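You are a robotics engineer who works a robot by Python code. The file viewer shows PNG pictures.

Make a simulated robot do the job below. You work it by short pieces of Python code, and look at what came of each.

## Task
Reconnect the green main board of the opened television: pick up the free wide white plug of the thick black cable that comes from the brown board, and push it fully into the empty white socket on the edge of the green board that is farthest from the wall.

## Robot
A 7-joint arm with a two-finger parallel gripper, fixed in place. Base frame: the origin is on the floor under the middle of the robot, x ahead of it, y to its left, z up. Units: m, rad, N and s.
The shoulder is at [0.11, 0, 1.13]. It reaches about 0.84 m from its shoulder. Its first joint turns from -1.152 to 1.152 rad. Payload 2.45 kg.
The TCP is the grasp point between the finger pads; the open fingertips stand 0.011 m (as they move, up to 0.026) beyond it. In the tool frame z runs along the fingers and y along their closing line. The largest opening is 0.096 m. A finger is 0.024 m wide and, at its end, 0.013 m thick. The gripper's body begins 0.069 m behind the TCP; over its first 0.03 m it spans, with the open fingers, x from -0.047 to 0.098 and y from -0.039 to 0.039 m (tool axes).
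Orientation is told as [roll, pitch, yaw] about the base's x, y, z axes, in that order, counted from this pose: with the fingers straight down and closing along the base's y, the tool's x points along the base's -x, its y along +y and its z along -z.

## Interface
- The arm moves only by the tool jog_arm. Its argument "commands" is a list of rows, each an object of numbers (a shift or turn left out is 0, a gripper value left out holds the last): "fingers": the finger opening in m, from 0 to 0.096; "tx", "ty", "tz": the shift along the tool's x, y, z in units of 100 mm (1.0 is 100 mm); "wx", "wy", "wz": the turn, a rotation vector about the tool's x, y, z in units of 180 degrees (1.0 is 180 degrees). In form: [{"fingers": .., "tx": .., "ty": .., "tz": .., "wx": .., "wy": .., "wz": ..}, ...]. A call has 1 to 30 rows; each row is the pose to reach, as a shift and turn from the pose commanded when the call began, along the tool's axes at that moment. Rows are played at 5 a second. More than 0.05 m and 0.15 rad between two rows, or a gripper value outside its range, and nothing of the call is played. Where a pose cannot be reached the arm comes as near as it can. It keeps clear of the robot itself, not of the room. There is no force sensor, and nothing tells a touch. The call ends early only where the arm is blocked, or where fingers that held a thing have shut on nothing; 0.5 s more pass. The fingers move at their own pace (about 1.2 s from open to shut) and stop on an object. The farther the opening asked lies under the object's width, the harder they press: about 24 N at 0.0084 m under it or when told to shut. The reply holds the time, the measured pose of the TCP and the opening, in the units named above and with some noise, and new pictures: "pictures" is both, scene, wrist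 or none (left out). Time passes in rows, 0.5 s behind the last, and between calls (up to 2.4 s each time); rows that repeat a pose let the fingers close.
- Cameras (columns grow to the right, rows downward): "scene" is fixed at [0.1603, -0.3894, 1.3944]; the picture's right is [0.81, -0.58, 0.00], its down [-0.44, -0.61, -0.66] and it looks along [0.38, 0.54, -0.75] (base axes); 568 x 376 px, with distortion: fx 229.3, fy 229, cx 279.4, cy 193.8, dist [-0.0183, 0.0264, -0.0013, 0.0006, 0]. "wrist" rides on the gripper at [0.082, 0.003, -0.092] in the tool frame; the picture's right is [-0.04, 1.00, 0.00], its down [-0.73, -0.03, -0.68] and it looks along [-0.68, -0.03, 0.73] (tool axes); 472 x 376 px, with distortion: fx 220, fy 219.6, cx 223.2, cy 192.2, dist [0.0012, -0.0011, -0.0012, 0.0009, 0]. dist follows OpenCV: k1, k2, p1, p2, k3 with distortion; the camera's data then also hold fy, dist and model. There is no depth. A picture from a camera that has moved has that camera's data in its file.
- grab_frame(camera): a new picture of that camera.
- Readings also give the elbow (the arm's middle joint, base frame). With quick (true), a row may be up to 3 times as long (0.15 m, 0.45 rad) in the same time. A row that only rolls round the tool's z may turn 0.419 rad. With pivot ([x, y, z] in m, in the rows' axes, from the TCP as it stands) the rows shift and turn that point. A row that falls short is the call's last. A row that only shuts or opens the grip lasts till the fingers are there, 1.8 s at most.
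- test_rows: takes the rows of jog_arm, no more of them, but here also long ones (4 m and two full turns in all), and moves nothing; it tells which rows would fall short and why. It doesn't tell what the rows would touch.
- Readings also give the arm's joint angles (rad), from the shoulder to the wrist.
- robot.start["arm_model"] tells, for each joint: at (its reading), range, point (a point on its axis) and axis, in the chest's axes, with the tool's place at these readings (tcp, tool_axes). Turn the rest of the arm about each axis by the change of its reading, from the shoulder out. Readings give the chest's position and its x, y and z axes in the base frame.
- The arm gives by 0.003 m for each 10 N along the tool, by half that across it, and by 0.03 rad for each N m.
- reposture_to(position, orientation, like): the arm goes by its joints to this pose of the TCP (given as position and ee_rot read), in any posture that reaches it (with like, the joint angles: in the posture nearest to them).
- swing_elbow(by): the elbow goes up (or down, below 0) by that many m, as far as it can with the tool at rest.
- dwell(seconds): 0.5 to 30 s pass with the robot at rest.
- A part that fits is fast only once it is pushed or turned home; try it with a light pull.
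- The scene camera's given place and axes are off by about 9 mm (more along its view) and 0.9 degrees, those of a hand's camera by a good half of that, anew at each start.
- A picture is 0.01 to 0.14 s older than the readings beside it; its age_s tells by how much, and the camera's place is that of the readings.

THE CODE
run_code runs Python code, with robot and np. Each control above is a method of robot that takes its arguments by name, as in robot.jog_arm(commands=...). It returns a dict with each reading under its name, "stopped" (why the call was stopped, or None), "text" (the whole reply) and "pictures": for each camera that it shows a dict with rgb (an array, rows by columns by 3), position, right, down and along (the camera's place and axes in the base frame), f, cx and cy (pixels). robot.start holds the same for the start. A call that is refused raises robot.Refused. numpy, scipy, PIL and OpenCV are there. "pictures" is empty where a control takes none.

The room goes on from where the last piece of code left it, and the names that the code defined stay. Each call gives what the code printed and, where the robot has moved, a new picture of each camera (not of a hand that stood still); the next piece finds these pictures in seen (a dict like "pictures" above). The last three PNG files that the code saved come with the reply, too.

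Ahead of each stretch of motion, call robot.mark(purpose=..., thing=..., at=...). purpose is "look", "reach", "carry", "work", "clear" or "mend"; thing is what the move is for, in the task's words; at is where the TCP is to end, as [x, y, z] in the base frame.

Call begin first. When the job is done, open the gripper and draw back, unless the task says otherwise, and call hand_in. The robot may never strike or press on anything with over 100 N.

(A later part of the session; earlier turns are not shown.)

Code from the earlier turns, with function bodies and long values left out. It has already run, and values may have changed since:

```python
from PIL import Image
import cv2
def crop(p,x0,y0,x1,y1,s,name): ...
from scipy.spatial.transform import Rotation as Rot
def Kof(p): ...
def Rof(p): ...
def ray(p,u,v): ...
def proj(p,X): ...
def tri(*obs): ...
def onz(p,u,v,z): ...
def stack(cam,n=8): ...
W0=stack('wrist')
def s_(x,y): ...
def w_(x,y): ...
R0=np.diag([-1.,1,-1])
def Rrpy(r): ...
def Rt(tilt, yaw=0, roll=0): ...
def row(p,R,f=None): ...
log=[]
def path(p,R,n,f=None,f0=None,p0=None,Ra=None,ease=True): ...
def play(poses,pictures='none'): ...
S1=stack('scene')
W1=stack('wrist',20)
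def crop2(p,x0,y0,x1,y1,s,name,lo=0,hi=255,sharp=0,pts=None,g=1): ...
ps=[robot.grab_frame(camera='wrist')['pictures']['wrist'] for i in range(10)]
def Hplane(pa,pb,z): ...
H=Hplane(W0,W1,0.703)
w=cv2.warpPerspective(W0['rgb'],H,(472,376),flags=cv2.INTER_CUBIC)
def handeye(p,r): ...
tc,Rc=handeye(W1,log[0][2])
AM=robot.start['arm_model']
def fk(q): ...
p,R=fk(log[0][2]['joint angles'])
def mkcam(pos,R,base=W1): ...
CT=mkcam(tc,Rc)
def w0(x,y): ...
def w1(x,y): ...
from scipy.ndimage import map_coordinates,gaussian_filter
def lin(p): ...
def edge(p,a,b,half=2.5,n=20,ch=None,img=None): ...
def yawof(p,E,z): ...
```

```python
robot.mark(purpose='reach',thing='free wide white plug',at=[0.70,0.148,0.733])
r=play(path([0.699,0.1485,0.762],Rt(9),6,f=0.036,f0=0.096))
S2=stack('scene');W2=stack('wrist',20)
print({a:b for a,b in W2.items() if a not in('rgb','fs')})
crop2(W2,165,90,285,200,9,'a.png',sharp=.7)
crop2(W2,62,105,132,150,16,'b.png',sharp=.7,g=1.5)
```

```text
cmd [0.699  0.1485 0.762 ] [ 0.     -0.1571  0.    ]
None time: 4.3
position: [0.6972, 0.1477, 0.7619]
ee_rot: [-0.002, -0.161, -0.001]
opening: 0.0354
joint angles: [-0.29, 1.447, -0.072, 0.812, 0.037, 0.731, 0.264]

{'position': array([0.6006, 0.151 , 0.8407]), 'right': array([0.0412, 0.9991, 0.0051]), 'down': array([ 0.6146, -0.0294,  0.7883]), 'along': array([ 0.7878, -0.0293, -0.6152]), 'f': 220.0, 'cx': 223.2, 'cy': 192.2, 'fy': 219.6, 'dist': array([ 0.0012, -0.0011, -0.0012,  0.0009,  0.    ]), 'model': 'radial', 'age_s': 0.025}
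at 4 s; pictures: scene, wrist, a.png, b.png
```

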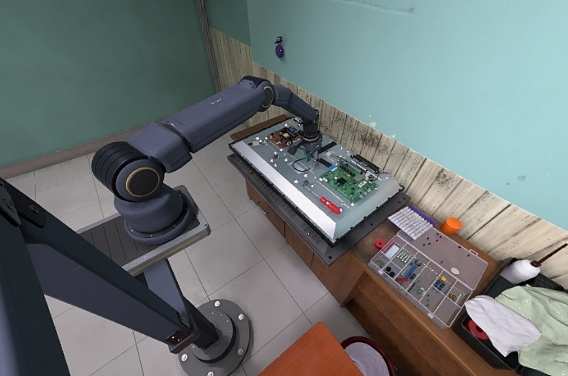

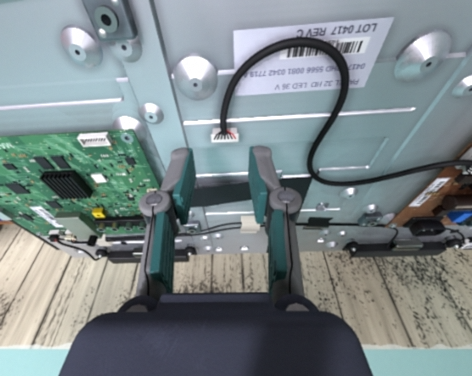

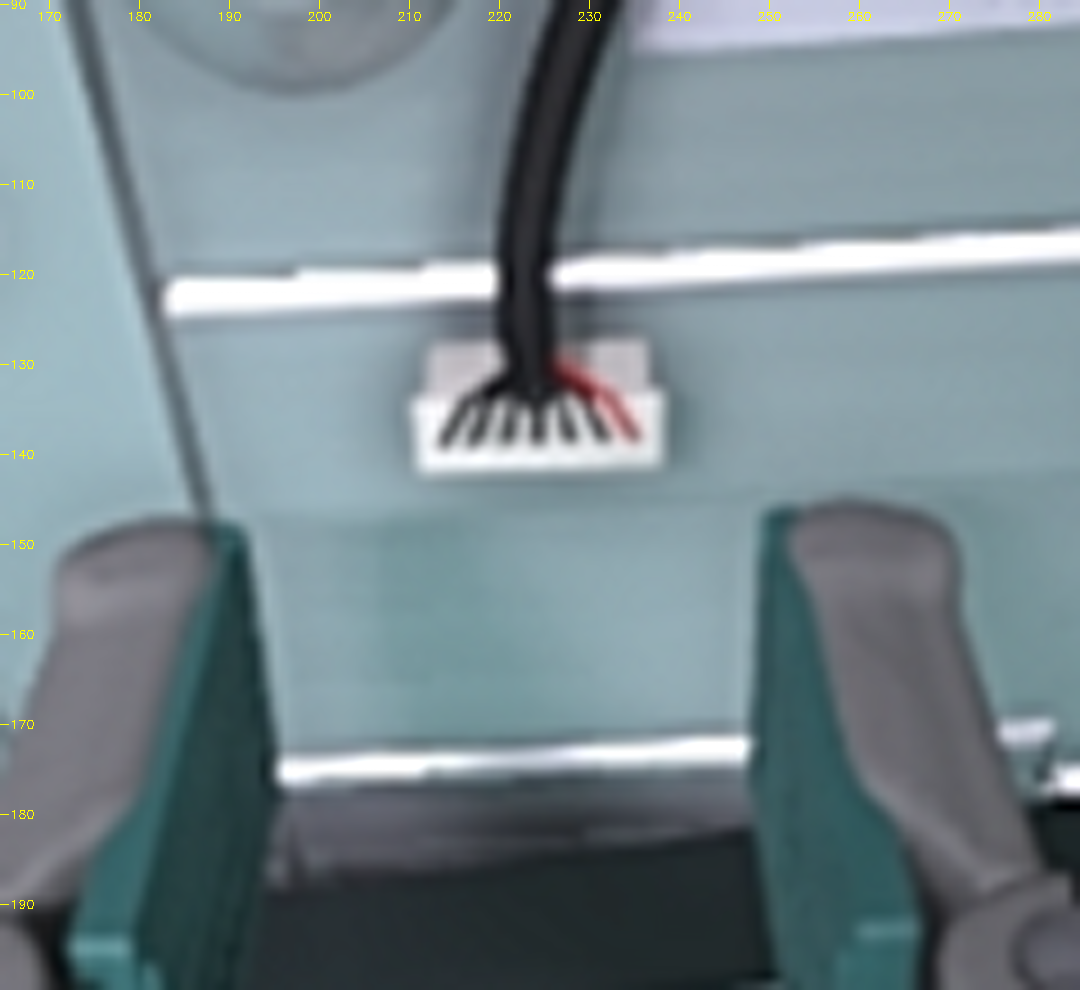

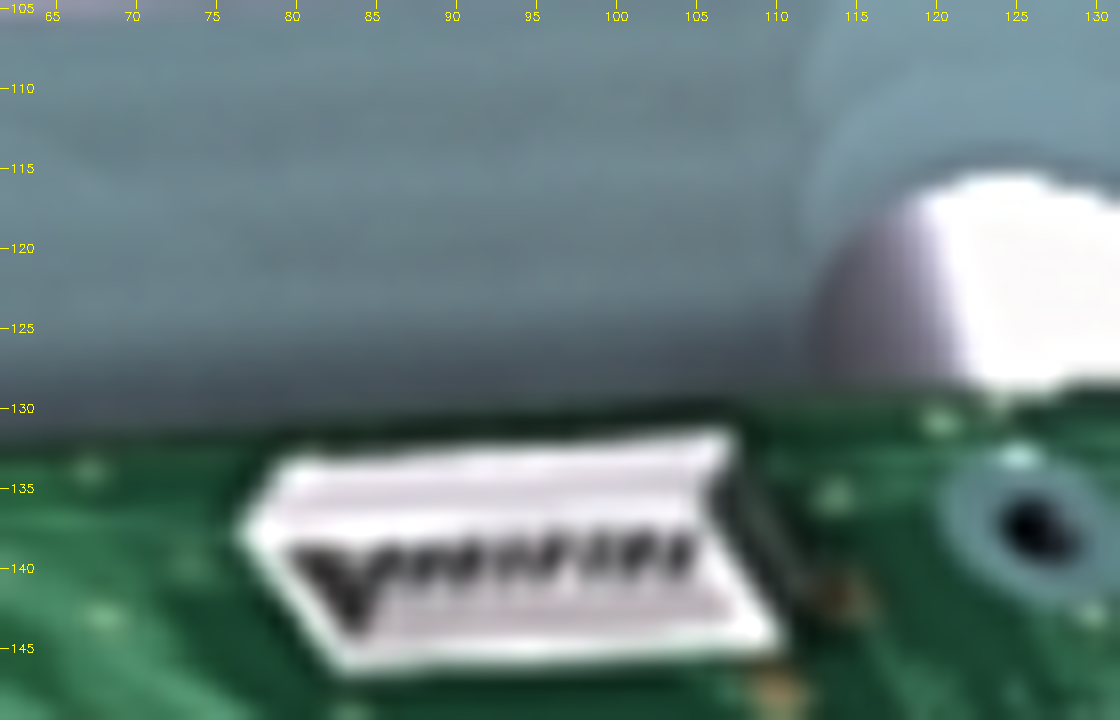

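```python
from scipy.optimize import least_squares
def gray(p):return cv2.cvtColor(p['rgb'],cv2.COLOR_RGB2GRAY).astype(np.float32)
def Hplane(pa,pb,z):
    Ra,Rb=Rof(pa),Rof(pb);n=np.array([0,0,1.]);d=z-pa['position'][2]
    return Kof(pb)@Rb.T@(np.eye(3)+np.outer(pa['position']-pb['position'],n)/d)@Ra@np.linalg.inv(Kof(pa))
def aH(H,q):
    q=np.atleast_2d(q);x=np.c_[q,np.ones(len(q))]@H.T;return x[:,:2]/x[:,2:]
def match(pa,pb,pts,z,h=6,sr=4):
    # template from pa around pts; find in pb
    ga,gb=gray(pa),gray(pb);out=[];cache={}
    zs=np.broadcast_to(z,len(pts))
    for q,zz in zip(pts,zs):
        H=Hplane(pa,pb,zz)
        c=aH(H,q)[0];J=np.stack([aH(H,q+[1,0])[0]-c,aH(H,q+[0,1])[0]-c],1);sc=np.sqrt(abs(np.linalg.det(J)))
        if not(8<c[0]<464 and 8<c[1]<368):out.append((np.nan,np.nan,0));continue
        key=round(sc,1)
        if key not in cache:
            from scipy.ndimage import spline_filter
            A=gaussian_filter(ga,0.8*np.sqrt(max(1/key**2-1,0))+1e-3);B=gaussian_filter(gb,0.8*np.sqrt(max(key**2-1,0))+1e-3)
            cache[key]=(spline_filter(A),spline_filter(B))
        A,B=cache[key]
        def grid(m):
            yy,xx=np.mgrid[-m:m+1,-m:m+1];return np.c_[xx.ravel(),yy.ravel()]+q
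        def samp(I,Q):return map_coordinates(I,[Q[:,1],Q[:,0]],order=3,prefilter=False,mode='nearest')
        G=grid(h);T=samp(A,G);big=samp(B,aH(H,grid(h+sr))).reshape(2*(h+sr)+1,-1)
        m=cv2.matchTemplate(big.astype(np.float32),T.reshape(2*h+1,-1).astype(np.float32),cv2.TM_CCOEFF_NORMED)
        iy,ix=np.unravel_index(m.argmax(),m.shape)
        Tn=(T-T.mean())/T.std()
        def f(d):
            v=samp(B,aH(H,G+d));return (v-v.mean())/(v.std()+1e-6)-Tn
        s=least_squares(f,np.array([ix-sr,iy-sr],float)+1e-2,diff_step=None,max_nfev=15)
        out.append((*aH(H,q+s.x)[0],1-np.mean(s.fun**2)/2))
    return np.array(out)
mask=np.zeros((376,472),np.uint8)
cv2.fillPoly(mask,[np.array([[8,142],[68,140],[75,153],[118,152],[118,136],[131,135],[152,182],[135,192],[130,205],[30,205],[8,185]])],255)
bp=cv2.goodFeaturesToTrack(gray(W2),80,0.01,5,mask=mask)[:,0].astype(float)
mask=np.zeros((376,472),np.uint8);mask[10:125,50:460]=255
op=cv2.goodFeaturesToTrack(gray(W2),80,0.02,7,mask=mask)[:,0].astype(float)
pts=np.vstack([bp,op]);zs=np.r_[np.full(len(bp),0.709),np.full(len(op),0.703)]
m1=match(W2,W1,pts,zs);m0=match(W2,W0,pts,zs,h=10)
for i in range(len(pts)):
    if m1[i,2]>0.96:
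        X,e=tri((W2,*pts[i]),(W1,*m1[i,:2]));X0,e0=tri((W2,*pts[i]),(W0,*m0[i,:2]))
        print(i,pts[i],m1[i,2].round(3),X,round(e[0]*1000,2),m0[i,2].round(3),X0,round(e0[0]*1000,2))
```

```text
9.] 0.985 [0.7292 0.004  0.7103] 0.1 0.901 [0.7302 0.0029 0.7093] 0.1
37 [130. 155.] 0.979 [0.7157 0.0737 0.7112] 0.13 0.808 [0.717  0.0727 0.7095] 0.02
41 [ 20. 182.] 0.984 [ 0.7446 -0.039   0.7099] 0.1 0.919 [ 0.7463 -0.0416  0.7081] 0.17
42 [126. 169.] 0.979 [0.7312 0.0644 0.711 ] 0.12 0.934 [0.732  0.0638 0.7101] 0.0
46 [ 71. 168.] 0.989 [0.729  0.0178 0.71  ] 0.13 0.964 [0.7308 0.016  0.7082] 0.13
47 [ 46. 201.] 0.976 [ 0.7721 -0.0329  0.7117] 0.17 0.964 [ 0.7752 -0.0363  0.7094] 0.09
48 [ 89. 156.] 0.974 [0.716  0.0404 0.7103] 0.04 0.875 [0.7155 0.0409 0.7111] 0.18
49 [116. 173.] 0.983 [0.736  0.0536 0.7107] 0.08 0.902 [0.7369 0.0529 0.7098] 0.12
50 [105. 169.] 0.981 [0.7301 0.047  0.7114] 0.13 0.988 [0.7309 0.0462 0.7102] 0.14
51 [137. 190.] 0.983 [0.7596 0.0636 0.711 ] 0.11 0.761 [0.7632 0.0617 0.7081] 0.11
52 [ 51. 156.] 0.986 [0.7147 0.0104 0.7104] 0.2 0.937 [0.7161 0.0082 0.7081] 0.32
55 [130. 144.] 0.97 [0.7056 0.0774 0.7104] 0.16 0.72 [0.7064 0.0762 0.7075] 1.06
59 [ 16. 142.] 0.982 [ 0.7002 -0.0068  0.7101] 0.09 0.931 [ 0.7013 -0.0085  0.7087] 0.07
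60 [ 46. 153.] 0.982 [0.7116 0.0083 0.7102] 0.1 0.954 [0.7127 0.0067 0.7086] 0.16
61 [130. 165.] 0.971 [0.7266 0.0696 0.7111] 0.11 0.938 [0.7276 0.0688 0.71  ] 0.04
63 [ 80. 161.] 0.983 [0.7212 0.03   0.7101] 0.1 0.915 [0.7225 0.0288 0.7088] 0.17
66 [ 75. 155.] 0.985 [0.7144 0.0301 0.7105] 0.15 0.802 [0.716  0.0279 0.7079] 0.39
67 [ 12. 164.] 0.984 [ 0.722  -0.0277  0.7103] 0.13 0.916 [ 0.723  -0.0293  0.7091] 0.02
68 [ 69. 162.] 0.981 [0.722  0.0203 0.7099] 0.04 0.94 [0.7234 0.0189 0.7087] 0.17
69 [ 89. 170.] 0.986 [0.7306 0.0329 0.7113] 0.03 0.979 [0.732  0.0314 0.7094] 0.28
73 [ 14. 147.] 0.982 [ 0.7048 -0.0121  0.7101] 0.09 0.945 [ 0.7055 -0.0133  0.709 ] 0.01
75 [132. 176.] 0.976 [0.7401 0.0661 0.711 ] 0.13 0.928 [0.7418 0.0651 0.7093] 0.05
76 [ 32. 155.] 0.976 [ 0.7126 -0.0033  0.7109] 0.1 0.967 [ 0.7136 -0.0048  0.7096] 0.07
80 [227. 120.] 0.993 [0.6911 0.1506 0.7062] 0.19 0.961 [0.6929 0.1507 0.7029] 0.15
81 [339. 114.] 0.998 [0.6888 0.2262 0.7079] 0.17 0.955 [0.6928 0.2299 0.701 ] 0.31
82 [78. 53.] 0.966 [0.6453 0.0706 0.7069] 0.15 0.885 [0.6479 0.0661 0.6999] 0.45
83 [218. 121.] 0.995 [0.6904 0.1444 0.7079] 0.17 0.954 [0.6933 0.1442 0.7031] 0.23
84 [288.  56.] 0.99 [0.6513 0.1849 0.708 ] 0.14 0.988 [0.6542 0.1869 0.7002] 0.08
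85 [361.  41.] 0.993 [0.6452 0.2209 0.7096] 0.06 0.898 [0.6479 0.225  0.7015] 0.18
86 [329. 114.] 0.998 [0.7341 0.2552 0.6386] 0.01 0.941 [0.6925 0.2227 0.7014] 0.11
87 [100.  30.] 0.99 [0.6347 0.0892 0.7102] 0.13 0.766 [0.6346 0.0891 0.7098] 0.03
88 [414. 108.] 0.997 [0.6911 0.2807 0.7009] 0.11 -0.222 [0.6931 0.2871 0.6903] 4.08
89 [305.  48.] 0.99 [0.6469 0.1924 0.7105] 0.11 0.98 [0.649  0.1943 0.7043] 0.23
90 [315.  54.] 0.991 [0.6505 0.199  0.709 ] 0.04 0.985 [0.6535 0.2021 0.7013] 0.16
91 [151. 117.] 0.966 [0.6864 0.0982 0.7061] 0.11 0.965 [0.6898 0.0961 0.7007] 0.12
92 [298.  55.] 0.997 [0.6505 0.1898 0.7094] 0.1 0.993 [0.6539 0.1929 0.7002] 0.2
93 [292.  48.] 0.994 [0.6472 0.186  0.7088] 0.14 0.99 [0.6492 0.1882 0.7032] 0.52
94 [357.  51.] 0.985 [0.6499 0.2209 0.7095] 0.02 0.81 [0.6538 0.2264 0.6987] 0.18
95 [194.  84.] 0.982 [0.6637 0.1316 0.709 ] 0.08 0.978 [0.6668 0.1304 0.7032] 0.53
96 [335.  45.] 0.995 [0.6456 0.207  0.7121] 0.02 0.951 [0.6482 0.2101 0.7042] 0.38
97 [124.  48.] 0.993 [0.6438 0.0968 0.7074] 0.12 0.918 [0.6439 0.0963 0.7041] 1.01
99 [351.  43.] 0.991 [0.6459 0.2161 0.7096] 0.01 0.881 [0.6494 0.2212 0.6996] 0.19
100 [172.  74.] 0.965 [0.6603 0.1182 0.7024] 0.14 0.842 [0.6624 0.1171 0.6969] 0.12
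101 [430.  63.] 0.994 [0.6566 0.2617 0.7124] 0.17 0.949 [0.6637 0.2775 0.6914] 2.17
102 [310.  29.] 0.986 [0.6395 0.1938 0.7075] 0.06 0.983 [0.6386 0.1915 0.7092] 1.73
103 [338.  33.] 0.986 [0.6409 0.2073 0.7105] 0.0 0.934 [0.6416 0.208  0.7077] 0.48
104 [219.  71.] 0.967 [0.6603 0.1466 0.7015] 0.19 0.744 [0.6629 0.1458 0.6962] 0.9
105 [376.  24.] 0.994 [0.6385 0.2256 0.7086] 0.07 0.887 [0.6417 0.2319 0.6981] 0.39
106 [306.  55.] 0.995 [0.6502 0.1937 0.7106] 0.1 0.992 [0.6544 0.1979 0.6998] 0.45
107 [119.  99.] 0.988 [0.674  0.0802 0.7034] 0.16 0.915 [0.6743 0.0797 0.7018] 0.37
108 [425.  58.] 0.993 [0.6544 0.2581 0.7113] 0.15 0.932 [0.6607 0.2723 0.6917] 1.99
109 [301.  35.] 0.999 [0.6417 0.1897 0.708 ] 0.08 0.993 [0.6424 0.1899 0.7056] 0.49
110 [342.  27.] 0.994 [0.6388 0.2089 0.7092] 0.01 0.733 [0.641  0.2123 0.7016] 0.05
111 [323.  29.] 0.995 [0.6394 0.1999 0.7088] 0.03 0.898 [0.6389 0.199  0.7102] 0.38
112 [343.  54.] 0.992 [0.6503 0.2131 0.7112] 0.04 0.93 [0.6527 0.2161 0.7045] 0.28
113 [365.  29.] 0.991 [0.6404 0.2212 0.7085] 0.05 0.954 [0.6431 0.2259 0.7   ] 0.3
114 [352.  26.] 0.993 [0.6387 0.2139 0.7089] 0.02 0.916 [0.6412 0.2181 0.7009] 0.36
116 [373.  31.] 0.997 [0.6415 0.2257 0.7083] 0.06 0.948 [0.644  0.2303 0.7006] 0.33
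117 [146. 104.] 0.992 [0.6802 0.0954 0.6999] 0.1 0.978 [0.6801 0.0955 0.7003] 0.18
118 [109.  24.] 0.991 [0.6318 0.096  0.7132] 0.17 0.866 [0.6321 0.0953 0.7116] 0.16
119 [190.  78.] 0.983 [0.6619 0.1292 0.7054] 0.2 0.992 [0.6627 0.1287 0.7038] 0.35
120 [102.  15.] 0.997 [0.6281 0.0945 0.7138] 0.14 0.731 [0.6323 0.0865 0.6975] 1.11
121 [147. 111.] 0.966 [0.6832 0.0959 0.7036] 0.09 0.976 [0.6852 0.0946 0.7003] 0.12
122 [233.  68.] 0.995 [0.6574 0.155  0.705 ] 0.11 0.982 [0.6581 0.1556 0.7024] 0.53
123 [234.  31.] 0.996 [0.6395 0.1555 0.7048] 0.16 0.996 [0.6409 0.1556 0.6999] 0.25
124 [342.  44.] 0.996 [0.6459 0.2112 0.7104] 0.0 0.95 [0.6468 0.2119 0.7064] 1.1
125 [138. 122.] 0.992 [0.6935 0.0854 0.7007] 0.08 0.97 [0.6946 0.0847 0.6996] 0.44
126 [120. 118.] 0.99 [0.6912 0.0722 0.6982] 0.07 0.958 [0.6919 0.0716 0.6972] 0.14
127 [289.  69.] 0.987 [0.6585 0.187  0.7071] 0.14 0.911 [0.6613 0.1893 0.7005] 0.37
128 [200.  78.] 0.974 [0.6621 0.1352 0.7054] 0.15 0.978 [0.665  0.1339 0.7003] 0.94
129 [277.  85.] 0.979 [0.6684 0.182  0.7052] 0.12 0.981 [0.6695 0.1825 0.7028] 0.08
130 [116.  79.] 0.972 [0.6619 0.083  0.702 ] 0.1 0.803 [0.6626 0.082  0.6993] 0.38
131 [249.  74.] 0.992 [0.6616 0.1645 0.7041] 0.16 0.988 [0.6623 0.1644 0.7026] 0.36
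132 [414.  44.] 0.994 [0.6493 0.2521 0.7058] 0.15 0.866 [0.6541 0.2623 0.6915] 0.39
133 [308.  71.] 0.995 [0.6587 0.1972 0.7101] 0.07 0.925 [0.6635 0.2017 0.6998] 0.76
134 [269.  74.] 0.989 [0.6616 0.1762 0.7053] 0.16 0.897 [0.6633 0.1765 0.7015] 0.5
135 [337.  80.] 0.999 [0.6627 0.2137 0.7137] 0.04 0.97 [0.6685 0.2195 0.7017] 0.11
137 [364.  64.] 0.989 [0.6559 0.2266 0.7114] 0.1 0.907 [0.6601 0.2323 0.7018] 0.24
138 [276.  74.] 0.993 [0.6615 0.1802 0.706 ] 0.16 0.912 [0.6637 0.1824 0.7007] 0.95
139 [329.  85.] 0.981 [0.6637 0.2086 0.717 ] 0.01 0.974 [0.6738 0.2181 0.6984] 0.83
140 [256.  71.] 0.987 [0.6598 0.1685 0.7049] 0.15 0.986 [0.6605 0.168  0.7034] 0.73
141 [350.  87.] 0.996 [0.6664 0.222  0.7152] 0.04 0.967 [0.6729 0.2289 0.702 ] 0.49
142 [72. 42.] 0.989 [0.6416 0.0673 0.7018] 0.18 0.944 [0.6427 0.0654 0.6996] 0.79
143 [232.  75.] 0.996 [0.6608 0.1544 0.706 ] 0.08 0.992 [0.6624 0.1547 0.7021] 0.22
144 [315.  83.] 0.973 [0.6634 0.2012 0.7147] 0.09 0.939 [0.6685 0.2053 0.7044] 0.08
145 [357.  81.] 0.978 [0.6671 0.2291 0.7073] 0.05 0.977 [0.6668 0.2288 0.7073] 0.29
146 [355.  65.] 0.962 [0.6556 0.2212 0.7125] 0.04 0.99 [0.6581 0.2243 0.7065] 0.19
147 [237.  94.] 0.988 [0.6741 0.1575 0.7033] 0.13 0.979 [0.6761 0.1579 0.6989] 0.2
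148 [392.  18.] 0.998 [0.6368 0.2331 0.7071] 0.11 0.984 [0.6388 0.2374 0.7002] 0.22
149 [70. 29.] 0.986 [0.6366 0.068  0.699 ] 0.25 0.989 [0.6371 0.0664 0.6961] 0.0
150 [181.  62.] 0.993 [0.6557 0.1241 0.6986] 0.4 0.976 [0.6553 0.1242 0.6988] 0.11
151 [160. 110.] 0.979 [0.6831 0.1049 0.7032] 0.1 0.97 [0.6843 0.1042 0.7013] 0.14
152 [316.  36.] 0.987 [0.6421 0.197  0.7094] 0.09 0.948 [0.6428 0.1973 0.7063] 0.79
155 [329.  41.] 0.997 [0.6439 0.2036 0.7113] 0.05 0.943 [0.6464 0.2069 0.7043] 0.37
156 [321.  70.] 0.986 [0.6574 0.2033 0.7126] 0.09 0.96 [0.6629 0.2088 0.7005] 0.44
157 [328.  67.] 0.995 [0.6557 0.2064 0.7132] 0.05 0.982 [0.6609 0.212  0.7016] 0.44
at 4 s; pictures: none, as the robot has not moved
```

```python
bp_ok=[i for i in range(len(bp)) if m1[i,2]>0.965]
lp=np.array([[240,34],[322,30],[334,29],[346,28],[358,27],[370,26],[382,24],[390,20],[340,45],[352,45],[362,44],[340,55],[355,54],[258,73],[268,73],[280,72],[292,71],[304,71],[316,70],[328,69],[362,66],[276,86],[288,86],[300,85],[312,85],[324,84],[356,86],[238,93],[360,88]],float)
hp=np.array([[78,53],[196,83],[151,117],[106,19],[124,48],[425,64]],float)
tracks=[] # (kind,{view:(u,v)})
ml1=match(W2,W1,lp,0.701);ml0=match(W2,W0,lp,0.701,h=9)
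for i in bp_ok:
    o={2:pts[i],1:m1[i,:2]}
    if m0[i,2]>0.93:o[0]=m0[i,:2]
    tracks.append(['b',o])
for i in range(len(lp)):
    o={2:lp[i],1:ml1[i,:2]}
    if ml0[i,2]>0.96:o[0]=ml0[i,:2]
    if ml1[i,2]>0.96:tracks.append(['l',o])
fp=np.array([[245,220],[256,228],[312,222],[328,220],[99,213],[412,226],[398,249],[355,251],[103,252],[190,253],[243,249],[330,243],[126,138],[98,178]],float)
mf1=match(W2,W1,fp,0.705,h=5);mf0=match(W2,W0,fp,0.705,h=7)
print(np.c_[fp,mf1,mf0])
for i in range(len(fp)):
    o={2:fp[i]}
    if mf1[i,2]>0.96:o[1]=mf1[i,:2]
    if mf0[i,2]>0.94:o[0]=mf0[i,:2]
    if len(o)>1:tracks.append(['f',o])
views={0:W0,1:W1,2:W2}
tcN=np.array([0.082,0.003,-0.092])
RcN=Rot.from_matrix([R0.T@Rof(W0),Rt(12).T@Rof(W1),Rt(9).T@Rof(W2)]);print(RcN.as_rotvec());RcN=RcN.mean().as_matrix()
def tcp_of(p):
    R=Rof(p)@RcN.T;return p['position']-R@tcN,R
for k,p in views.items():print(tcp_of(p)[0])
def undist(q):return cv2.undistortPoints(np.array(q,float).reshape(-1,1,2),Kof(W1),np.array(W1['dist']))[:,0]
def BA(views,tracks,sp=0.0004,sr=0.001,verbose=True):
    ks=sorted(views);nv=len(ks);ob=[]
    for j,(kd,o) in enumerate(tracks):
        for k,q in o.items():ob.append((j,ks.index(k),*undist(q)[0]))
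    ob=np.array(ob);J=ob[:,0].astype(int);V=ob[:,1].astype(int)
    X0=np.array([onz(views[list(o)[0]],*o[list(o)[0]],{'b':.709,'l':.701,'f':.705}[kd]) for kd,o in tracks])
    kd=np.array([t[0] for t in tracks])
    def cams(x):
        Rs=[];Ps=[];dR=Rot.from_rotvec(x[3:6]).as_matrix()
        for i,k in enumerate(ks):
            p,R=tcp_of(views[k]);d=x[8+6*i:14+6*i];R=Rot.from_rotvec(d[3:]).as_matrix()@R;p=p+d[:3]
            Rs.append(R@dR@RcN);Ps.append(p+R@(tcN+x[:3]))
        return np.array(Rs),np.array(Ps)
    def res(x):
        Rs,Ps=cams(x);X=x[8+6*nv:].reshape(-1,3)
        Xc=np.einsum('ni,nij->nj',X[J]-Ps[V],Rs[V]);e=(Xc[:,:2]/Xc[:,2:]-ob[:,2:])*220/0.12
        d=x[8:8+6*nv].reshape(-1,6)
        return np.r_[e.ravel(),(X[kd=='b',2]-x[6])/0.0004,(X[kd=='l',2]-x[7])/0.0001,x[:3]/0.001,x[3:6]/0.005,(d[:,:3]/sp).ravel(),(d[:,3:]/sr).ravel()]
    x0=np.r_[np.zeros(6),.709,.701,np.zeros(6*nv),X0.ravel()]
    s=least_squares(res,x0,loss='soft_l1',f_scale=1.5,x_scale=1e-3)
    x=s.x;Rs,Ps=cams(x);sd=np.sqrt(np.diag(np.linalg.inv(s.jac.T@s.jac)))
    if verbose:
        print('he',x[:6],sd[:6],'planes',x[6:8],sd[6:8]);print(x[8:8+6*nv].reshape(-1,6));print('med px',np.median(np.abs(s.fun[:2*len(ob)]))*.12)
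    return {k:mkcam(Ps[i],Rs[i],views[k]) for i,k in enumerate(ks)},x[8+6*nv:].reshape(-1,3),x
C,XX,xb=BA(views,tracks)
print(XX[[t[0]=='f' for t in tracks]])
```

```text
[[245.     220.     254.3006 197.0308   0.9931 260.7258 219.7089   0.9537]
 [256.     228.     263.77   204.3442   0.9415 266.7708 224.6709   0.8943]
 [312.     222.     311.5715 201.8403   0.4204 293.8044 220.8998   0.9846]
 [328.     220.     338.956  204.2894   0.8039 300.5555 219.5336   0.9828]
 [ 99.     213.     124.0335 182.3225   0.3675 197.4835 213.5897   0.9004]
 [412.     226.     400.601  201.7882   0.9887 342.7454 227.1287   0.2259]
 [398.     249.     389.2637 223.7306   0.601  337.1723 239.8426   0.7068]
 [355.     251.     353.5754 220.9208   0.2604 323.316  241.8928   0.5674]
 [103.     252.     124.274  230.9765   0.1489 184.0752 240.2369   0.8493]
 [190.     253.     203.3298 228.2788   0.9293 230.3491 241.1194   0.8138]
 [243.     249.     249.785  225.295    0.9629 258.1979 239.5884   0.8394]
 [330.     243.     335.6309 215.1617   0.781  304.9956 234.5844   0.9266]
 [126.     138.     160.9735 122.1544   0.9759 221.8772 181.7326   0.9325]
 [ 98.     178.     132.2535 157.0922   0.9969 204.4135 196.8468   0.9863]]
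[[-0.5762 -0.5983  1.5303]
 [-0.5723 -0.5992  1.5284]
 [-0.5772 -0.6037  1.5283]]
[0.4833 0.0876 0.9723]
[0.6798 0.1319 0.7992]
[0.6962 0.1479 0.763 ]
he [ 0.0001  0.     -0.0003  0.005   0.0005 -0.0042] [0.001  0.001  0.001  0.0024 0.0021 0.003 ] planes [0.7101 0.7007] [0.0013 0.0013]
[[ 0.0002  0.0002  0.0001 -0.0002 -0.0003  0.0003]
 [-0.0004 -0.0001  0.0001  0.0006 -0.0008  0.0006]
 [ 0.0002 -0.     -0.0003 -0.0006  0.0013 -0.0008]]
med px 0.03263628333347875
[[0.8382 0.1691 0.6995]
 [0.8476 0.2539 0.6987]
 [0.8377 0.2694 0.7021]
 [0.8422 0.3677 0.71  ]
 [0.9305 0.1692 0.6974]
 [0.7006 0.0757 0.7101]
 [0.7416 0.0347 0.7113]]
at 4 s; pictures: none, as the robot has not moved
```

```python
W2=stack('wrist',40);C[2]['rgb']=W2['rgb'];views[2]=W2
crop2(W2,204,118,246,150,28,'a.png',lo=100,g=1.3)
crop2(W2,72,126,116,152,28,'b.png',lo=60,g=1.3)
crop2(W1,430,120,472,162,22,'c.png')
np.set_printoptions(linewidth=250)
print(np.arange(207,242));print(W2['rgb'][124:146,207:242,0])
```

```text
[207 208 209 210 211 212 213 214 215 216 217 218 219 220 221 222 223 224 225 226 227 228 229 230 231 232 233 234 235 236 237 238 239 240 241]
[[176 173 169 163 157 150 142 133 125 120 115 109  96  58  43  46  46  40  37  56  80  83  83  87 100 108 113 119 124 129 133 136 139 142 143]
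 [159 157 154 151 146 140 134 126 119 114 110 106  93  56  41  45  45  39  35  53  80  84  84  88  99 107 112 118 123 128 131 134 138 140 143]
 [159 157 153 149 145 139 134 126 119 113 109 107  96  57  39  43  44  39  34  52  80  84  82  86  98 107 112 117 123 127 129 132 135 138 141]
 [157 155 151 147 143 140 141 137 132 128 125 124 115  71  40  41  43  39  35  53  84  92  93 103 121 133 138 142 145 140 129 129 132 135 137]
 [154 151 147 143 141 148 163 167 167 166 166 168 160 107  52  39  42  40  37  62 101 116 122 142 166 177 179 180 179 162 133 125 129 131 134]
 [150 147 143 139 140 159 183 189 188 188 186 187 180 132  64  37  42  41  41  71 115 131 136 158 182 190 190 191 190 172 133 121 125 128 132]
 [148 144 140 137 141 165 190 195 194 193 191 189 181 138  70  37  40  42  44  72 116 139 150 169 188 193 192 194 193 177 134 119 123 126 130]
 [147 143 139 136 141 168 194 199 198 197 193 181 153 103  51  36  39  41  44  63  96 128 155 180 196 200 198 197 196 180 135 118 121 125 129]
 [145 141 137 135 142 173 198 204 203 198 183 145  94  54  39  38  39  45  44  56  75 101 127 161 193 206 204 202 198 184 146 125 120 123 128]
 [144 139 136 139 156 186 205 209 201 176 140  95  51  51  55  46  43  53  46  57  83 110 105 127 173 185 199 209 206 201 185 153 123 118 124]
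 [143 138 138 157 193 217 224 220 188 129 104  91  76 105  93  72  61  55  62  90 111 152 132 124 186 181 189 221 229 227 217 176 127 113 118]
 [142 138 140 169 216 237 240 225 162 111 132 106 112 153 116 108 112  74 100 142 122 160 169 130 182 202 185 210 232 230 218 177 127 111 115]
 [142 138 139 165 212 236 236 202 127 126 148 104 133 161 113 133 158  99 123 170 124 145 186 138 144 201 191 184 219 229 216 174 124 111 114]
 [143 139 139 159 206 235 227 163 121 157 134 103 155 156 107 146 171 104 130 183 131 126 188 167 122 176 205 178 189 221 216 172 123 111 115]
 [144 141 139 156 204 232 209 134 151 177 126 132 176 157 123 166 180 121 147 199 158 132 188 198 145 159 211 197 178 210 213 172 124 113 117]
 [146 143 141 154 200 229 207 165 196 196 166 189 206 192 182 206 209 180 192 218 207 194 213 220 202 201 222 222 212 219 213 172 126 116 119]
 [148 146 144 155 198 232 233 225 233 228 226 234 232 226 228 232 230 226 227 228 229 228 226 225 224 220 220 219 217 216 206 169 128 119 122]
 [150 148 146 155 192 224 232 232 232 230 232 231 227 225 225 223 221 222 219 214 215 215 211 206 206 200 195 192 192 190 180 155 129 124 126]
 [152 150 149 152 171 189 192 190 187 184 182 179 175 173 171 169 169 168 165 163 163 162 161 159 158 155 154 152 152 151 147 139 132 132 133]
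 [154 152 151 150 153 156 155 152 149 146 144 142 139 137 136 135 135 134 133 131 131 131 131 132 132 132 133 134 134 135 135 135 135 135 136]
 [154 152 151 150 149 148 146 144 141 139 137 135 133 132 131 130 130 129 129 128 126 127 127 128 128 129 130 131 133 133 133 134 135 136 136]
 [153 151 150 148 146 145 143 141 139 137 135 132 131 130 129 128 128 128 128 127 127 127 128 128 129 129 130 130 131 132 132 133 134 135 135]]
at 4 s; pictures: a.png, b.png, c.png
```

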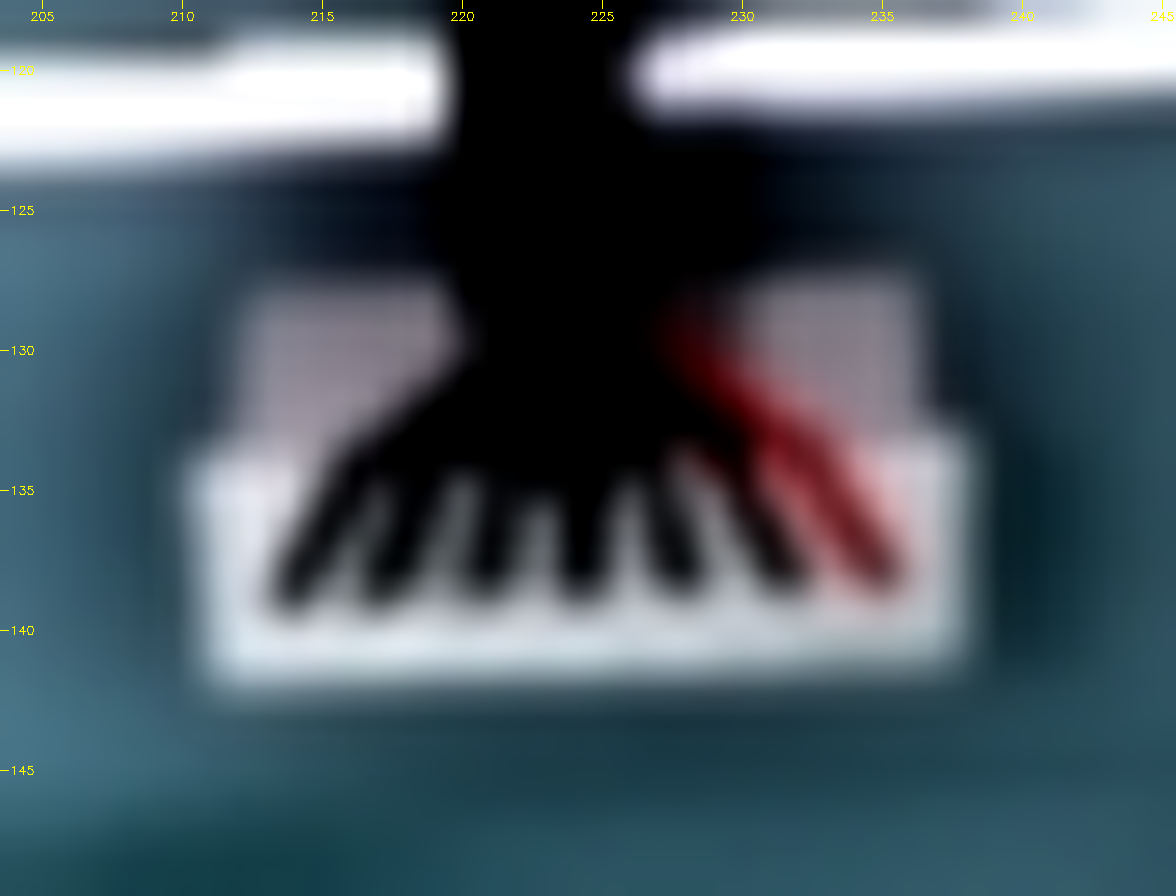

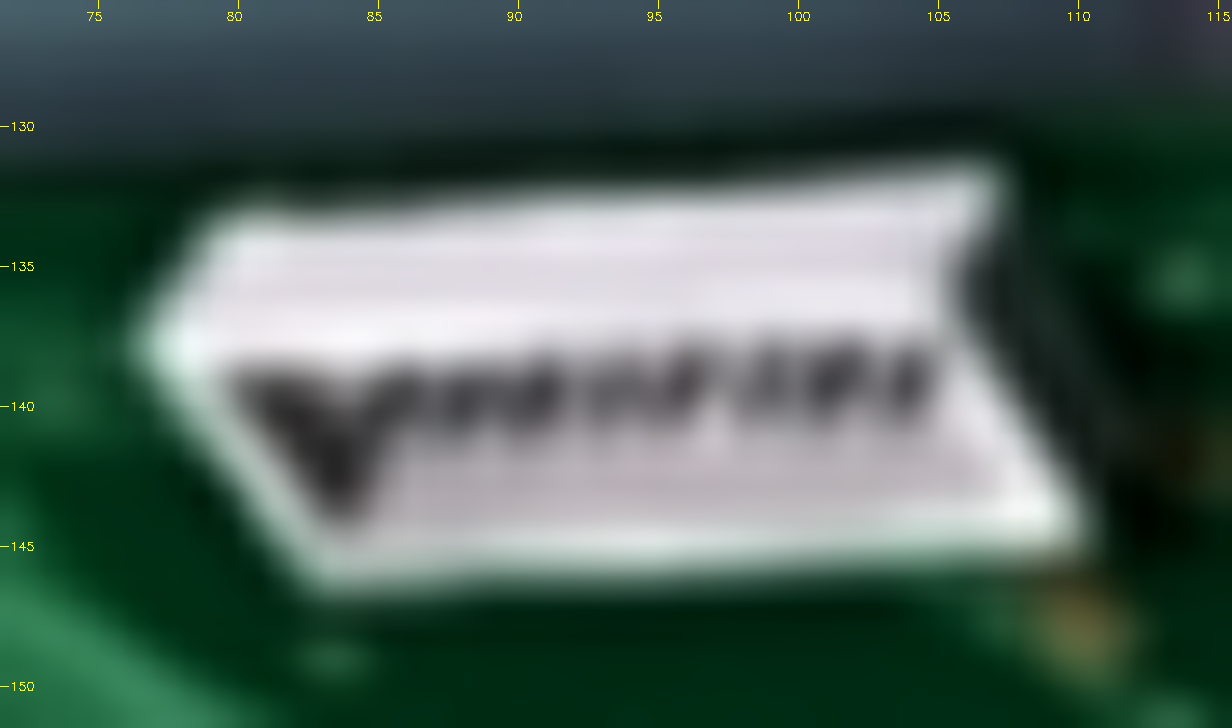

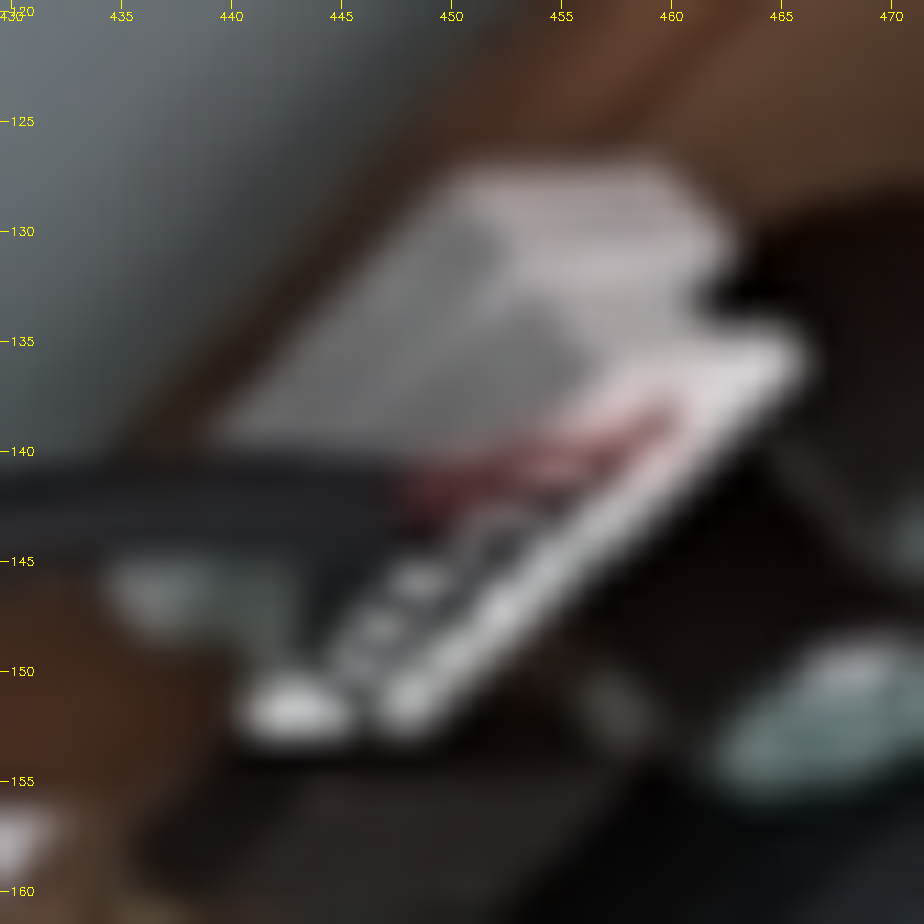

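```python
q=np.array([[212,140],[237,139],[224,140],[218,140],[230,140],[213,129],[235,129],[224,132],[184,123],[414,108],[194,175],[107,144],[83,145],[78,137],[106,133]],float)
zz=np.array([.712]*5+[.702]*2+[.716,.701,.701,.701,.715,.715,.715,.712])
for h in(3,4):
  m=match(C[2],C[1],q,zz,h=h,sr=2)
  for a,b in zip(q,m):print(a,b,*tri((C[2],*a),(C[1],*b[:2])))
for z in (0.7005,0.7025):print('base',onz(C[2],212.4,127.9,z),onz(C[2],236.4,127.4,z))
for z in (0.710,0.712,0.714):print('top',[onz(C[2],*u,z) for u in[(210.5,133.7),(238.2,133.0),(210.9,142.1),(238.1,141.3)]])
print('sock base',onz(C[2],79.3,133.1,.7101),onz(C[2],107.5,131.3,.7101))
for z in (0.714,0.715,0.716):print('sock top',[onz(C[2],*u,z) for u in[(76.2,137.6),(105,135.6),(82.7,146.7),(110.8,145.2)]])
```

```text
[212. 140.] [232.4439 123.7238   0.9966] [0.7049 0.1386 0.7099] [np.float64(2.6161171474386884e-05), np.float64(2.61611714743076e-05)]
[237. 139.] [253.536  122.8491   0.9917] [0.7033 0.157  0.7116] [np.float64(4.430391493171091e-05), np.float64(4.430391493182113e-05)]
[224. 140.] [242.6618 123.4277   0.969 ] [0.7034 0.1475 0.712 ] [np.float64(7.175587533963441e-05), np.float64(7.175587533977027e-05)]
[218. 140.] [237.6951 123.6227   0.9841] [0.7034 0.1432 0.7119] [np.float64(9.771458360146664e-06), np.float64(9.771458360308262e-06)]
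[230. 140.] [247.5225 123.4639   0.9752] [0.7044 0.1519 0.711 ] [np.float64(7.109510071587891e-05), np.float64(7.109510071603566e-05)]
[213. 129.] [233.4159 114.1943   0.9901] [0.699  0.1396 0.7046] [np.float64(5.622788576033204e-05), np.float64(5.622788576024753e-05)]
[235. 129.] [251.7707 114.075    0.9839] [0.6993 0.1557 0.7049] [np.float64(0.00010487600531855945), np.float64(0.00010487600531841712)]
[224. 132.] [242.7847 116.8614   0.9494] [0.6995 0.1477 0.7079] [np.float64(1.1298472418429511e-05), np.float64(1.12984724184018e-05)]
[184. 123.] [208.6925 109.3166   0.9548] [0.6979 0.1176 0.6976] [np.float64(1.781176011279028e-05), np.float64(1.7811760113077647e-05)]
[414. 108.] [401.0336  96.4047   0.9978] [0.6937 0.2848 0.695 ] [np.float64(7.11947093087558e-05), np.float64(7.119470930864026e-05)]
[194. 175.] [213.7601 154.9889   0.8626] [0.7471 0.1188 0.7057] [np.float64(0.00010398770593350834), np.float64(0.00010398770593340326)]
[107. 144.] [145.4867 127.0771   0.9898] [0.7019 0.0623 0.7146] [np.float64(4.255461085758827e-05), np.float64(4.255461085763982e-05)]
[ 83. 145.] [125.1697 127.7355   0.9649] [0.7024 0.044  0.7141] [np.float64(5.427226228229715e-05), np.float64(5.427226228257526e-05)]
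[ 78. 137.] [121.9957 120.7561   0.9784] [0.6956 0.0438 0.7135] [np.float64(9.732443449770465e-05), np.float64(9.732443449747295e-05)]
[106. 133.] [145.3311 117.6654   0.9733] [0.6945 0.064  0.7116] [np.float64(1.995264058579835e-05), np.float64(1.9952640585813694e-05)]
[212. 140.] [232.4728 123.6745   0.9911] [0.7046 0.1386 0.7101] [np.float64(8.453941698154177e-06), np.float64(8.453941698209974e-06)]
[237. 139.] [253.5043 122.8013   0.9904] [0.7034 0.157  0.7114] [np.float64(2.119728382526498e-05), np.float64(2.1197283825483082e-05)]
[224. 140.] [242.5841 123.4218   0.9696] [0.7038 0.1475 0.7114] [np.float64(8.267309667665035e-05), np.float64(8.267309667663874e-05)]
[218. 140.] [237.4723 123.6148   0.9729] [0.7047 0.1431 0.7102] [np.float64(1.592129404742575e-05), np.float64(1.5921294047441532e-05)]
[230. 140.] [247.5229 123.4897   0.9713] [0.7044 0.1519 0.7109] [np.float64(6.047464248906989e-05), np.float64(6.0474642489052016e-05)]
[213. 129.] [233.6562 114.3497   0.9804] [0.6978 0.1398 0.7063] [np.float64(2.1418272401710903e-05), np.float64(2.1418272401834844e-05)]
[235. 129.] [251.9089 113.9092   0.9716] [0.6982 0.1557 0.7063] [np.float64(0.00016191793377409833), np.float64(0.00016191793377403994)]
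[224. 132.] [242.7538 116.8568   0.9583] [0.6997 0.1477 0.7077] [np.float64(7.119165564028847e-06), np.float64(7.11916556400812e-06)]
[184. 123.] [208.816  109.3112   0.9551] [0.6973 0.1178 0.6985] [np.float64(1.9025291125402876e-05), np.float64(1.9025291125554963e-05)]
[414. 108.] [400.9979  96.4229   0.9976] [0.6935 0.2844 0.6953] [np.float64(6.45575809829249e-05), np.float64(6.455758098281366e-05)]
[194. 175.] [213.8994 154.965    0.8215] [0.7461 0.1191 0.7066] [np.float64(0.00012233938858886753), np.float64(0.0001223393885888053)]
[107. 144.] [145.3931 127.0718   0.9822] [0.7022 0.0621 0.7143] [np.float64(3.5060888367000344e-05), np.float64(3.5060888366866635e-05)]
[ 83. 145.] [125.1388 127.7565   0.9587] [0.7025 0.0439 0.714 ] [np.float64(4.727745477721119e-05), np.float64(4.727745477736782e-05)]
[ 78. 137.] [121.9605 120.8552   0.9773] [0.6958 0.0436 0.7133] [np.float64(5.8987920492659786e-05), np.float64(5.898792049274301e-05)]
[106. 133.] [145.4593 117.6505   0.9727] [0.6942 0.0643 0.712 ] [np.float64(1.855693252031648e-05), np.float64(1.8556932520430097e-05)]
base [0.701  0.1389 0.7005] [0.7012 0.157  0.7005]
base [0.6995 0.1391 0.7025] [0.6998 0.1569 0.7025]
top [array([0.6991, 0.138 , 0.71  ]), array([0.6992, 0.1579, 0.71  ]), array([0.7066, 0.1377, 0.71  ]), array([0.7067, 0.1579, 0.71  ])]
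top [array([0.6976, 0.1382, 0.712 ]), array([0.6977, 0.1578, 0.712 ]), array([0.705 , 0.1379, 0.712 ]), array([0.7051, 0.1578, 0.712 ])]
top [array([0.6961, 0.1384, 0.714 ]), array([0.6962, 0.1577, 0.714 ]), array([0.7034, 0.1381, 0.714 ]), array([0.7034, 0.1577, 0.714 ])]
sock base [0.695  0.0438 0.7101] [0.6942 0.0648 0.7101]
sock top [array([0.6959, 0.0426, 0.714 ]), array([0.6949, 0.0639, 0.714 ]), array([0.7042, 0.0427, 0.714 ]), array([0.7035, 0.0642, 0.714 ])]
sock top [array([0.6951, 0.0435, 0.715 ]), array([0.6942, 0.0646, 0.715 ]), array([0.7034, 0.0436, 0.715 ]), array([0.7027, 0.0649, 0.715 ])]
sock top [array([0.6944, 0.0443, 0.716 ]), array([0.6934, 0.0653, 0.716 ]), array([0.7025, 0.0444, 0.716 ]), array([0.7019, 0.0656, 0.716 ])]
at 4 s; pictures: none, as the robot has not moved
```

```python
def CTof(x):return mkcam(tcN+x[:3],Rot.from_rotvec(x[3:6]).as_matrix()@RcN)
CT=CTof(xb)
def pair(a,b,w,c=None):
    c=CT if c is None else c
    o,d1=ray(c,*a);o,d2=ray(c,*b)
    s=np.linalg.lstsq(np.stack([-d1,d2],1),[0,w,0],rcond=None)[0];return o+s[0]*d1,o+s[1]*d2
for a,b in [((137.3,164),(304.2,159)),((147.5,192.5),(296.3,190)),((107.5,219.5),(334,215)),((124,247),(320,244))]:print(*pair(a,b,.096))
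print()
for a,b in [((192,148.3),(249.3,146.3)),((195.6,176),(247.7,175)),((179.3,194.7),(260,193))]:print(*pair(a,b,.036))
def onx(p,u,v,x):
    o,d=ray(p,u,v);return o+d*(x-o[0])/d[0]
print(onx(CT,220.6,147.3,.0105),onx(CT,221.6,175.5,-.012),onx(CT,219.6,193.8,.0117))
crop2(W2,168,140,208,200,18,'a.png',hi=200)
crop2(W2,235,140,275,200,18,'b.png',hi=200)
# twin
a=onz(C[1],450,127.2,.7101);b=onz(C[1],459.6,126.8,.7101);print(a,b,onx(C[1],463,130.3,b[0]),onx(C[1],466.3,135.7,b[0]+.0007))
for z in(.720,.722):print([onz(C[1],*u,z) for u in[(466.3,135.7),(449,153.2),(440,153.3)]])
```

```text
[ 0.0091 -0.0503  0.0124] [0.0093 0.0457 0.0125]
[-0.0135 -0.0505  0.0123] [-0.014   0.0455  0.0119]
[ 0.0111 -0.0498 -0.0313] [ 0.0111  0.0462 -0.0312]
[-0.0101 -0.05   -0.0312] [-0.0102  0.046  -0.0312]

[ 0.0089 -0.0201  0.0281] [0.0091 0.0159 0.0282]
[-0.0125 -0.0203  0.027 ] [-0.0127  0.0157  0.0269]
[ 0.015  -0.0196 -0.0209] [ 0.015   0.0164 -0.0209]
[ 0.0105 -0.0019  0.0257] [-0.012  -0.0022  0.0262] [ 0.0117 -0.0017 -0.0174]
[0.7163 0.3348 0.7101] [0.7161 0.3431 0.7101] [0.7161 0.3431 0.7149] [0.7168 0.3427 0.7213]
[array([0.718 , 0.3444, 0.72  ]), array([0.7395, 0.3463, 0.72  ]), array([0.7393, 0.3377, 0.72  ])]
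[array([0.7162, 0.3417, 0.722 ]), array([0.7374, 0.3435, 0.722 ]), array([0.7372, 0.3351, 0.722 ])]
at 4 s; pictures: a.png, b.png
```

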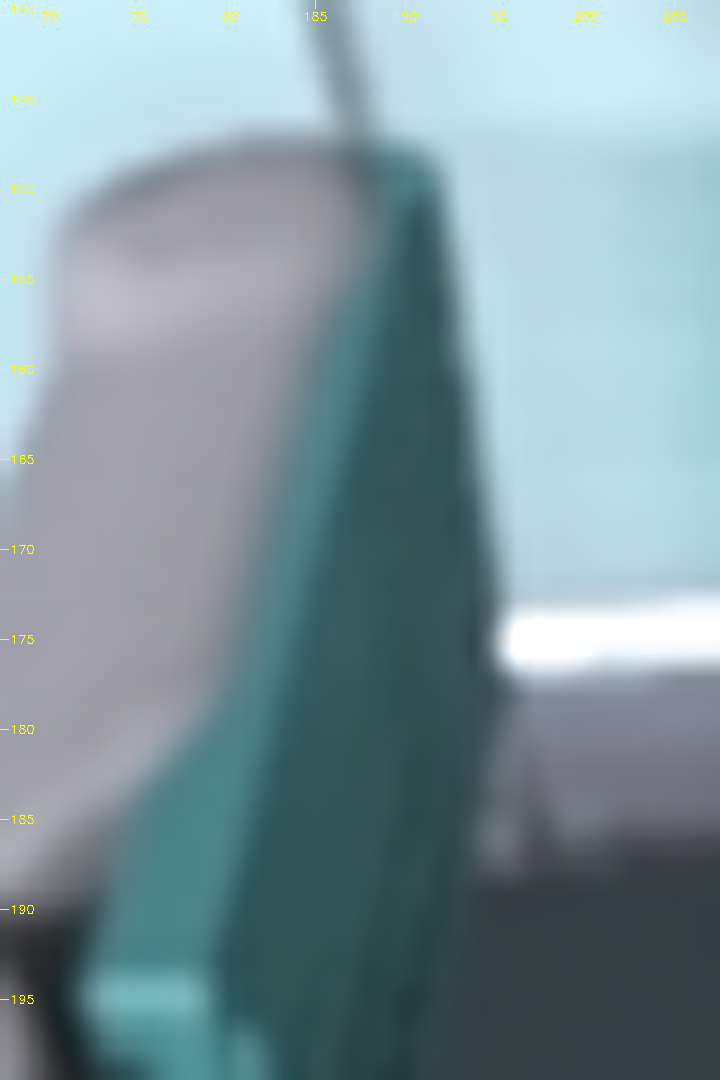

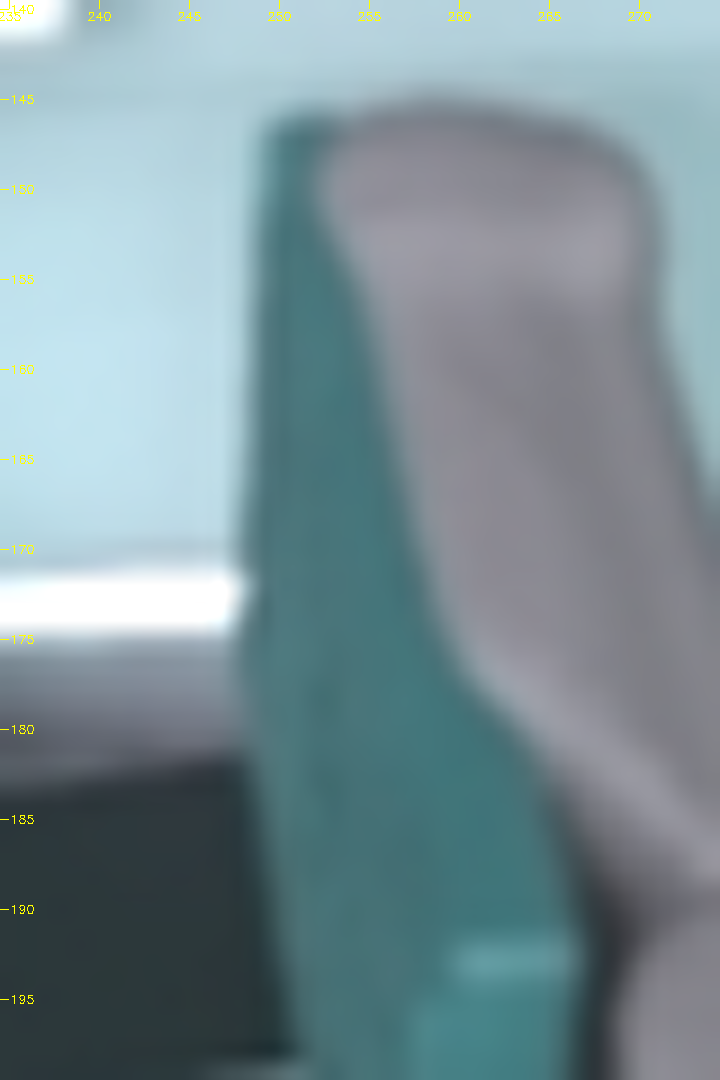

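```python
robot.mark(purpose='reach',thing='free wide white plug',at=[0.699,0.150,0.734])
r=play(path([0.7003,0.1503,0.734],Rt(9),4,f=0.028,f0=0.036))
S3=stack('scene');W3=stack('wrist',30)
print(tcp_of(W3)[0],Rot.from_matrix(tcp_of(W3)[1]@R0).as_euler('xyz'))
crop2(W3,185,130,260,190,15,'a.png',sharp=.5)
crop2(S3,290,145,340,192,20,'c.png',sharp=.7)
```

```text
cmd [0.7003 0.1503 0.734 ] [ 0.     -0.1571  0.    ]
None time: 5.6
position: [0.6991, 0.1486, 0.7356]
ee_rot: [0.001, -0.158, -0.001]
opening: 0.0297
joint angles: [-0.286, 1.545, -0.068, 0.693, 0.037, 0.75, 0.265]

[0.698  0.1488 0.7358] [ 0.0027 -0.1565 -0.0003]
at 6 s; pictures: scene, wrist, a.png, c.png
```

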